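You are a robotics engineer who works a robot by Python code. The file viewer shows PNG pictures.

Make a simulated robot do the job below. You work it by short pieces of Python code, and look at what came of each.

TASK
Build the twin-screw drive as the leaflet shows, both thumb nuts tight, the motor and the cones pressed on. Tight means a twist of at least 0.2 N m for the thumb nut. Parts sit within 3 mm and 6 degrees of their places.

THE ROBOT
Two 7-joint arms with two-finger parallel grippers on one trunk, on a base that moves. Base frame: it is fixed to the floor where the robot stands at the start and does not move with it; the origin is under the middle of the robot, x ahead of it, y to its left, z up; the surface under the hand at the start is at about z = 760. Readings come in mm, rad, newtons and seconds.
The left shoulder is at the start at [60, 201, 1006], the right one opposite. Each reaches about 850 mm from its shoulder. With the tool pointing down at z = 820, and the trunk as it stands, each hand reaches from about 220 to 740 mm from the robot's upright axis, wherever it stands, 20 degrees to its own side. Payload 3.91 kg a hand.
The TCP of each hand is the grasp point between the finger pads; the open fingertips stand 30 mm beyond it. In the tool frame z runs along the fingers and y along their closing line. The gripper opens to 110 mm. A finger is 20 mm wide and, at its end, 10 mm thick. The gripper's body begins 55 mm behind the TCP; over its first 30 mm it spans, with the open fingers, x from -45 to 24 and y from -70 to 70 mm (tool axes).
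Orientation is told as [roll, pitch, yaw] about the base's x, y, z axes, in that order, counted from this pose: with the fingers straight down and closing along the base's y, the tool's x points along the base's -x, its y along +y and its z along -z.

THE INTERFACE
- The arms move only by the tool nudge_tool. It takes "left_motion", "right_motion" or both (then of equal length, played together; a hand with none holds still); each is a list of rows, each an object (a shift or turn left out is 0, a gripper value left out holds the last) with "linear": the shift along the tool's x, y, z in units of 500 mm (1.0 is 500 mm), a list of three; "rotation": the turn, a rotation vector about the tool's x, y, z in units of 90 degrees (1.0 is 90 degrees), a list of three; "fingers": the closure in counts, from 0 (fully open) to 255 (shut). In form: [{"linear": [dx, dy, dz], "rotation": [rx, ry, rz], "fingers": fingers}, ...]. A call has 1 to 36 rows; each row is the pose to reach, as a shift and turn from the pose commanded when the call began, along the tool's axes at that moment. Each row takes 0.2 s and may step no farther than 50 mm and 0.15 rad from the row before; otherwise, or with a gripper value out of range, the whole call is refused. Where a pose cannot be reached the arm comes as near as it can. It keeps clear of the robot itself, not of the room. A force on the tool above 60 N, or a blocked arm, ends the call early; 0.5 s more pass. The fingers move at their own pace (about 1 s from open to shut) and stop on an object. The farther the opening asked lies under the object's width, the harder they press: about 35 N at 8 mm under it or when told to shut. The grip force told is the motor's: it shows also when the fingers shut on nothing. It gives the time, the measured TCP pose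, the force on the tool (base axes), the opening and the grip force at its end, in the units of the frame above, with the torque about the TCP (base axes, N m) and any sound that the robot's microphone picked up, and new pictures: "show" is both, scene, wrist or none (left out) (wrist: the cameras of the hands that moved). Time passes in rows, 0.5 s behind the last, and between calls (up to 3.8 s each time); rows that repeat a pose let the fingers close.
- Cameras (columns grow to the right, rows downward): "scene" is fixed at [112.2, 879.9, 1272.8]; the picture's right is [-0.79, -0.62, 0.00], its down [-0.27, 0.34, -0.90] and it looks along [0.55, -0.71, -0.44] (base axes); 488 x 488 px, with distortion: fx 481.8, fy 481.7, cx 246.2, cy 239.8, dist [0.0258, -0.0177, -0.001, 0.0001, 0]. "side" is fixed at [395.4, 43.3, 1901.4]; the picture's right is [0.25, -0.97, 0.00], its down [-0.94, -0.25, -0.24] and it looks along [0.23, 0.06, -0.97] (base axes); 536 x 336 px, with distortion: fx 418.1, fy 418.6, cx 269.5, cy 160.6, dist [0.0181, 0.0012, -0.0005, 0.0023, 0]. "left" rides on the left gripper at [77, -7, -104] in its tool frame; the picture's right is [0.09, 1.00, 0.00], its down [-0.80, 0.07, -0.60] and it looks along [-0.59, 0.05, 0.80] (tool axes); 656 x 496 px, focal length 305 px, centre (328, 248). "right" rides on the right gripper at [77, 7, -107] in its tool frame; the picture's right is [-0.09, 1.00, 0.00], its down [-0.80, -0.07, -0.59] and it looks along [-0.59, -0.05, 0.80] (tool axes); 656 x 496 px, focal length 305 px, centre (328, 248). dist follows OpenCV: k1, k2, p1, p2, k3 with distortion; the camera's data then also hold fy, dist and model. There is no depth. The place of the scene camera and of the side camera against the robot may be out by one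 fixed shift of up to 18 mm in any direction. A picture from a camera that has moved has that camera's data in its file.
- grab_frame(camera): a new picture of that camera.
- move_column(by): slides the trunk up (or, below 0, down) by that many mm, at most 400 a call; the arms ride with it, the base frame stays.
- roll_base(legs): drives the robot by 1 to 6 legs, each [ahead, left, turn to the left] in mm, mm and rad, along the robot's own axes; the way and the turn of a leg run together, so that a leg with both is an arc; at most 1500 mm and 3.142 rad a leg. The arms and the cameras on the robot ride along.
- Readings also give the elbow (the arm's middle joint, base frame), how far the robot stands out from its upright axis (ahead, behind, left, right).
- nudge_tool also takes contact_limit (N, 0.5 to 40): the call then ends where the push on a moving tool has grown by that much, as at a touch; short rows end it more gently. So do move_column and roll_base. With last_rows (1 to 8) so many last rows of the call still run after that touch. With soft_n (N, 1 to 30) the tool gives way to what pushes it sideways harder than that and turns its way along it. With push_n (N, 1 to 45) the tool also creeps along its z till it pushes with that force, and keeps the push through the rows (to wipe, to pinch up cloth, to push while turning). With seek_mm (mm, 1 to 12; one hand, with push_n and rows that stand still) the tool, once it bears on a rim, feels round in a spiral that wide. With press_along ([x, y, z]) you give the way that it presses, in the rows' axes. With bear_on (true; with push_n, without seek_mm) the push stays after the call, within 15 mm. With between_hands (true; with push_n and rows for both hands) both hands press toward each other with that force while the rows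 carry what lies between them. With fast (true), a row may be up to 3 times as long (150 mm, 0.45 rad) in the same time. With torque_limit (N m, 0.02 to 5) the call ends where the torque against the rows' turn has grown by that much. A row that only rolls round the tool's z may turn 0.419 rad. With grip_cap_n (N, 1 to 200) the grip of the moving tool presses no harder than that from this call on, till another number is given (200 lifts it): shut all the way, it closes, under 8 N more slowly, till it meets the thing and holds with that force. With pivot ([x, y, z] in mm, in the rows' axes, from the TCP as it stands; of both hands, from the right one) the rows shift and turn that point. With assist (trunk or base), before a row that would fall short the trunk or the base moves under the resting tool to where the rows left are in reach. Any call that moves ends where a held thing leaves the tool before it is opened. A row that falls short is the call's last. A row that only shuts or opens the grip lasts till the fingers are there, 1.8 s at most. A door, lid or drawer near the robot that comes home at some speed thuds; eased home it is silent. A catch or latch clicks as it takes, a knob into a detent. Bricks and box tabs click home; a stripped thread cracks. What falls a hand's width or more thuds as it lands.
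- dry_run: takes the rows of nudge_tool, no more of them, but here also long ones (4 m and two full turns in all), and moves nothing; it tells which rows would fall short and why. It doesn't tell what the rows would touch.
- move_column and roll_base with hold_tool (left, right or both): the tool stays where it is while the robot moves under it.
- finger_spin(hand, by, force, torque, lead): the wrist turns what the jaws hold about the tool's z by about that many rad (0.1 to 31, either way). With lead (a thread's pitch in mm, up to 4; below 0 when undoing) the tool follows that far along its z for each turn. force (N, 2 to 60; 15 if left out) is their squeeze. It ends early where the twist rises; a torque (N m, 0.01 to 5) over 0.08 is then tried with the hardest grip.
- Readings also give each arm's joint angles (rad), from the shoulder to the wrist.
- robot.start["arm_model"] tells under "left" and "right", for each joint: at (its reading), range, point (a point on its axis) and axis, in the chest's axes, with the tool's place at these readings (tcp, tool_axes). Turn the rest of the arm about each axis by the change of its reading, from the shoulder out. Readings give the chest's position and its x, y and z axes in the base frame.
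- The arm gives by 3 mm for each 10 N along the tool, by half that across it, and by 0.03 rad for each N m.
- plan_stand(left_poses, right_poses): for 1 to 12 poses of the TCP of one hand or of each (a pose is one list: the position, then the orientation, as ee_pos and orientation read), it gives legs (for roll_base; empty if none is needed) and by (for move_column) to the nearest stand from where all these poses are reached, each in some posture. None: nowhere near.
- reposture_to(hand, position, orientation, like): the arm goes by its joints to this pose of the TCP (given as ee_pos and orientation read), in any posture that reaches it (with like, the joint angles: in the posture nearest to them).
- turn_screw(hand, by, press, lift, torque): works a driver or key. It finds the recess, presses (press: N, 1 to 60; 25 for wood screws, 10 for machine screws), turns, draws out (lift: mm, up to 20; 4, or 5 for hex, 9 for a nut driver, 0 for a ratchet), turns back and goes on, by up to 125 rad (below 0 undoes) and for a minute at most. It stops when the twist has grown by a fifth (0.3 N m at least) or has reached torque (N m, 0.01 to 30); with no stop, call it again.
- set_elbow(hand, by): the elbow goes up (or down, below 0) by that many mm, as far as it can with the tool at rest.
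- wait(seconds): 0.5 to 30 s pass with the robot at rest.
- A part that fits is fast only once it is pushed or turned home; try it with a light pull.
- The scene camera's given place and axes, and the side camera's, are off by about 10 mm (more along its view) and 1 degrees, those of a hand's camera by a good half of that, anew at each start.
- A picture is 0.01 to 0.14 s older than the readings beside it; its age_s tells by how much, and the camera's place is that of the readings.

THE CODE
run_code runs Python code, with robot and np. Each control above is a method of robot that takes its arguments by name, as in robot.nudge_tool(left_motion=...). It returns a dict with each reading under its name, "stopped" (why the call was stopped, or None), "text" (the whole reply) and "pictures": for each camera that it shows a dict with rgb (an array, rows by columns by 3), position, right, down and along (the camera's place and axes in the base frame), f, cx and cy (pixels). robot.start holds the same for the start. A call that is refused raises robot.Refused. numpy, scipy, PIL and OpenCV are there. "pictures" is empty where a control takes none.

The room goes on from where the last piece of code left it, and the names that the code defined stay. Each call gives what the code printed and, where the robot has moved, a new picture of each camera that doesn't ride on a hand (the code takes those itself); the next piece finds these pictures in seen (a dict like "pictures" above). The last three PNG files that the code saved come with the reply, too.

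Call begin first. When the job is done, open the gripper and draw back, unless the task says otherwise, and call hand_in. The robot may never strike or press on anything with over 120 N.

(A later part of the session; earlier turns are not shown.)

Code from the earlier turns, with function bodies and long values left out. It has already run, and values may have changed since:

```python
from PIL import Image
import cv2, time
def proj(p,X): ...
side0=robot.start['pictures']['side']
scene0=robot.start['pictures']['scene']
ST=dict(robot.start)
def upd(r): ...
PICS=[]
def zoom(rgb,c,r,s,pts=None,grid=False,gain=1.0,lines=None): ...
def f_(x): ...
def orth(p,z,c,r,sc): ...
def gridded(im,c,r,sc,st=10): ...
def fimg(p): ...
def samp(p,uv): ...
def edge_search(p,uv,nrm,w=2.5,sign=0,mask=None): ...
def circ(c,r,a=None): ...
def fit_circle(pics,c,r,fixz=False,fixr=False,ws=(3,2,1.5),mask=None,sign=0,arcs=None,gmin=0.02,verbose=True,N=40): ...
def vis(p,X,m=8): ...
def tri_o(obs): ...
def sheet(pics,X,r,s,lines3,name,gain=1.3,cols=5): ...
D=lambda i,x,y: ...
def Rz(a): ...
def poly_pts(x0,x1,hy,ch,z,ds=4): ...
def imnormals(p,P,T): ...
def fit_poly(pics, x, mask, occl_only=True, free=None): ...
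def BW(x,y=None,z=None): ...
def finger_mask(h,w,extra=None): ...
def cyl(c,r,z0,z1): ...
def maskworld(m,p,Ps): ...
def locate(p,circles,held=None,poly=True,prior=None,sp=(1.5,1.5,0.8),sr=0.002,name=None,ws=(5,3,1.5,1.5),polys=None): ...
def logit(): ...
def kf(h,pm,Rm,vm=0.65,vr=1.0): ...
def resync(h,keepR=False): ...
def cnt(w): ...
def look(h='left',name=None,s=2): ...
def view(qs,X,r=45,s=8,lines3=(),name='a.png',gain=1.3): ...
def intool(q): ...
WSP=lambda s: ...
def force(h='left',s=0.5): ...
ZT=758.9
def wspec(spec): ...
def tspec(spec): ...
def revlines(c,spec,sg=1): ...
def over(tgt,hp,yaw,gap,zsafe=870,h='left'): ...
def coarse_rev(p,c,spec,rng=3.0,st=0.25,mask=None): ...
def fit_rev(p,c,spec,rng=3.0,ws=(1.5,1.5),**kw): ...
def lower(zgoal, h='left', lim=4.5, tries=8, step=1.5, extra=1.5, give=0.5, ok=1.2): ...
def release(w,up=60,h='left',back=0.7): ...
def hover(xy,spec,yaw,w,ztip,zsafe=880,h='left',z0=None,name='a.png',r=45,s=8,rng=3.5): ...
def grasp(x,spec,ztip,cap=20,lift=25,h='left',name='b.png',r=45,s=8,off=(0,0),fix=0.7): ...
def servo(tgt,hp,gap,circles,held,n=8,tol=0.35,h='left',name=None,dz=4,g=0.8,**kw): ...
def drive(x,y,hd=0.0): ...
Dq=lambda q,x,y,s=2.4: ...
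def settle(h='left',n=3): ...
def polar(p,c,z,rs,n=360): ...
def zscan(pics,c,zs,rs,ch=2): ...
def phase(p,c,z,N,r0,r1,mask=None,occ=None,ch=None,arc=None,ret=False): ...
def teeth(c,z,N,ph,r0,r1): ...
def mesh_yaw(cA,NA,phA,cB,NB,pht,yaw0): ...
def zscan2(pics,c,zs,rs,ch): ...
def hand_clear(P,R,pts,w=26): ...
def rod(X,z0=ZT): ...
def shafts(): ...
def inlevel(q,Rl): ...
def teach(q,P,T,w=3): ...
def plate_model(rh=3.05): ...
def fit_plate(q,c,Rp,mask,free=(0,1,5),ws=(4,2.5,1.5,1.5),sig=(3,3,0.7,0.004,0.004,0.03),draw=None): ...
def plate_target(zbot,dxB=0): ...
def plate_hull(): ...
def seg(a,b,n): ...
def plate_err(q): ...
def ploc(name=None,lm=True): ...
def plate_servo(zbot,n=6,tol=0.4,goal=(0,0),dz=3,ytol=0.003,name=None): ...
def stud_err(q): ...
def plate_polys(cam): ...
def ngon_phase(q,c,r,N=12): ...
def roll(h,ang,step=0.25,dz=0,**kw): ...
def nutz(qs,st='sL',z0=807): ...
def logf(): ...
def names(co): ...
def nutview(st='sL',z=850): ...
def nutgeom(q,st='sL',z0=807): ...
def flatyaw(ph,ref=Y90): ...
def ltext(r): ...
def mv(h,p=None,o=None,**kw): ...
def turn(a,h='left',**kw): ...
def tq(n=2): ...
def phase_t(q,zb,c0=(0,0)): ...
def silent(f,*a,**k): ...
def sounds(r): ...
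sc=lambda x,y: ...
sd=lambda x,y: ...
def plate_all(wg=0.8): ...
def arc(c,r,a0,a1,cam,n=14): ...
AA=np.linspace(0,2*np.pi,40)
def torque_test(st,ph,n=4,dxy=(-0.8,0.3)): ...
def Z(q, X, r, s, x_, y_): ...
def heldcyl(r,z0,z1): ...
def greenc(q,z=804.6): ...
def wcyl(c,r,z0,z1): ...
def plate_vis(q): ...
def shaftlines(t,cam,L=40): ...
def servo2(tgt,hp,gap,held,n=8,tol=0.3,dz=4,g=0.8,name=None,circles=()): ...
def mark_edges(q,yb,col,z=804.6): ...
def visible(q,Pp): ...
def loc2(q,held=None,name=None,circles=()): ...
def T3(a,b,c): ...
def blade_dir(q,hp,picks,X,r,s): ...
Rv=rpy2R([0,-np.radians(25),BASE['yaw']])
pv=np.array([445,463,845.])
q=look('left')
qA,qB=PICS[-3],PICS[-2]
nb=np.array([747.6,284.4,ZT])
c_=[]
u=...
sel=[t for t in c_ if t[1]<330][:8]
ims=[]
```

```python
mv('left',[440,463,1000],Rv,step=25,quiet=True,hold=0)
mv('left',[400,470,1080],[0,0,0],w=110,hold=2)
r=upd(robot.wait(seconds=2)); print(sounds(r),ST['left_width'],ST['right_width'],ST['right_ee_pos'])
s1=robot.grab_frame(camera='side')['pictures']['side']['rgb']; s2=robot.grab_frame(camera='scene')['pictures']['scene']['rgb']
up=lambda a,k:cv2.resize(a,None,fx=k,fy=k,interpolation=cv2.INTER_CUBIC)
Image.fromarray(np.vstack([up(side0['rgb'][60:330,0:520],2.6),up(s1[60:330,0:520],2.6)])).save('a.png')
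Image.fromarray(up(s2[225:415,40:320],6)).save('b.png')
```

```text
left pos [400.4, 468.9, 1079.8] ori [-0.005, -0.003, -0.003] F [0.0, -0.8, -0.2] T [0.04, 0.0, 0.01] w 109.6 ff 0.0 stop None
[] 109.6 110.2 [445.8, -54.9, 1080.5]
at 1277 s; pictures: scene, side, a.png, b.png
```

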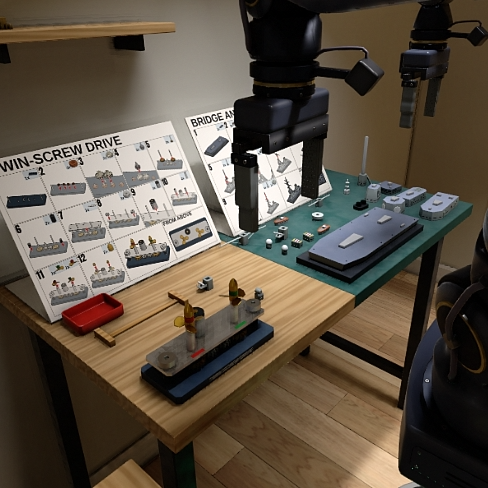

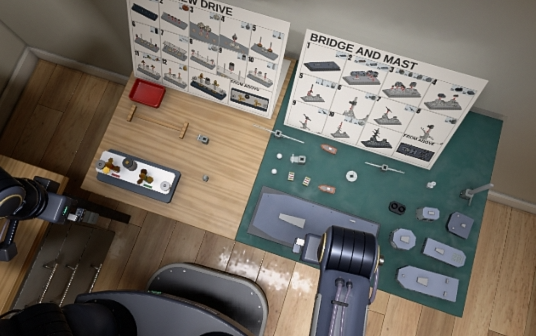

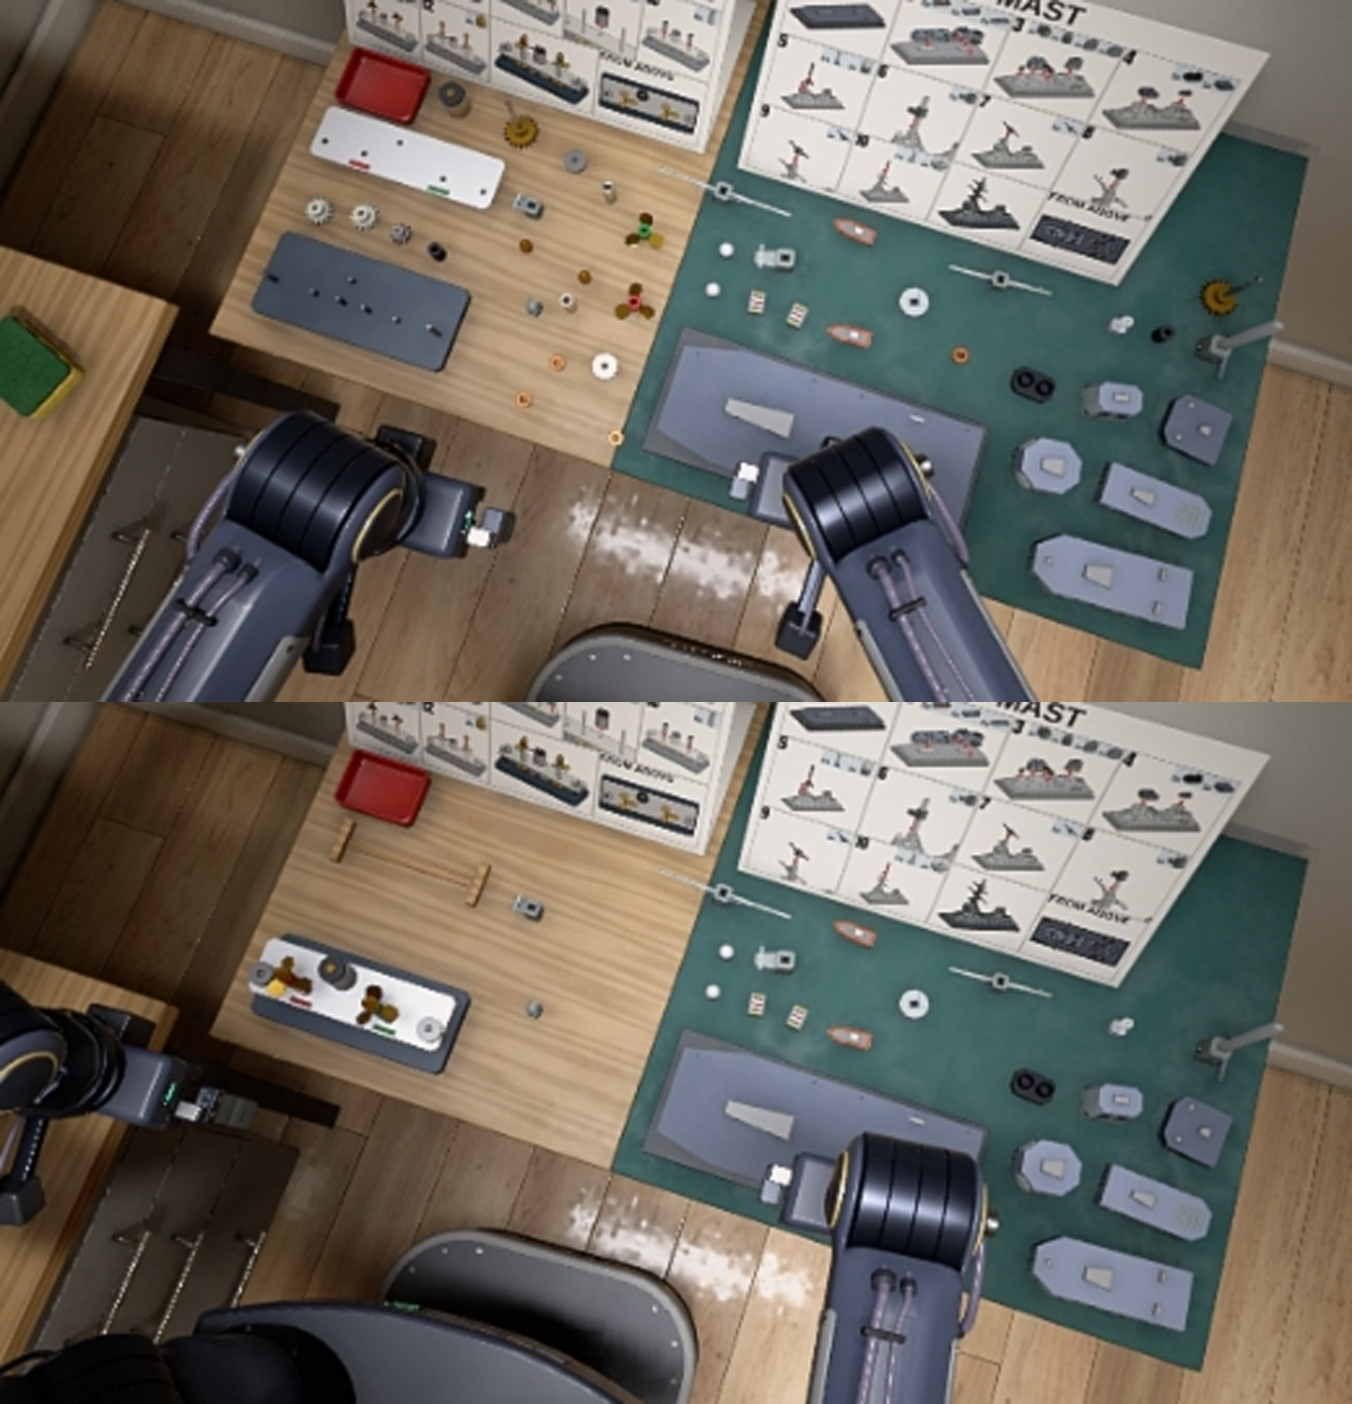

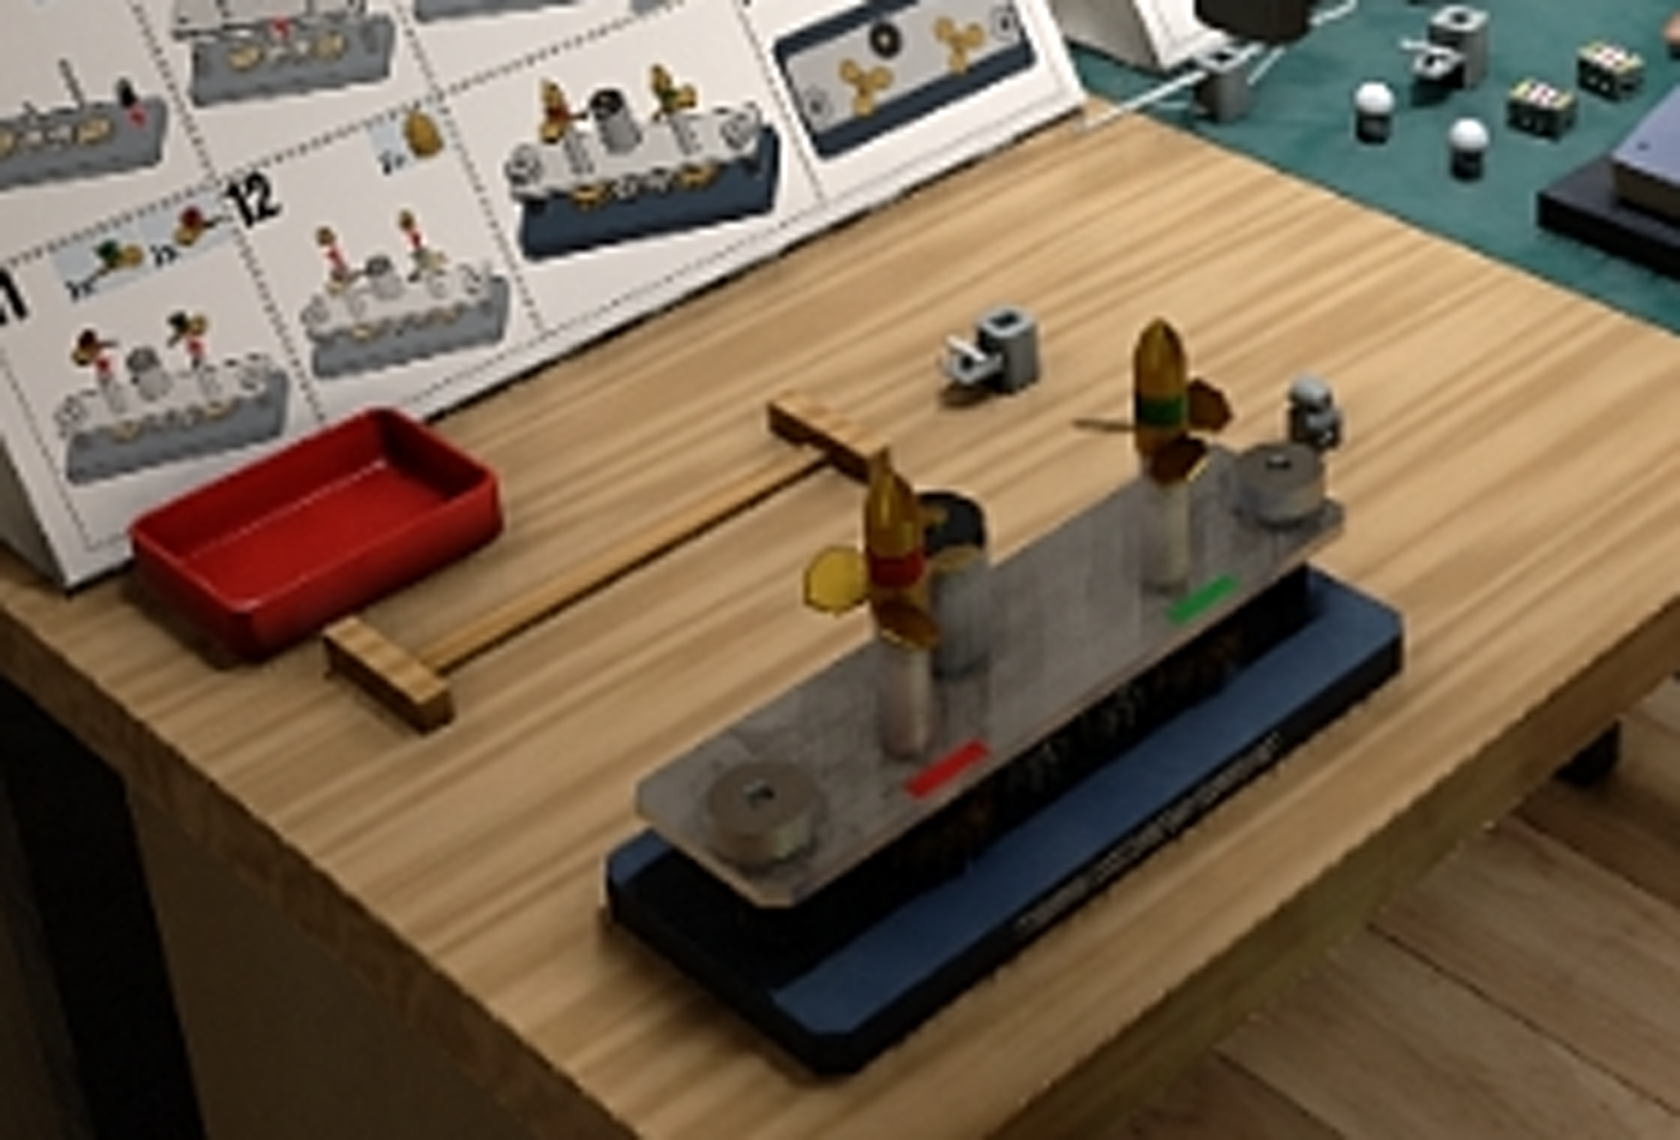

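Request:
hand_in()

```text
Handed in.
```

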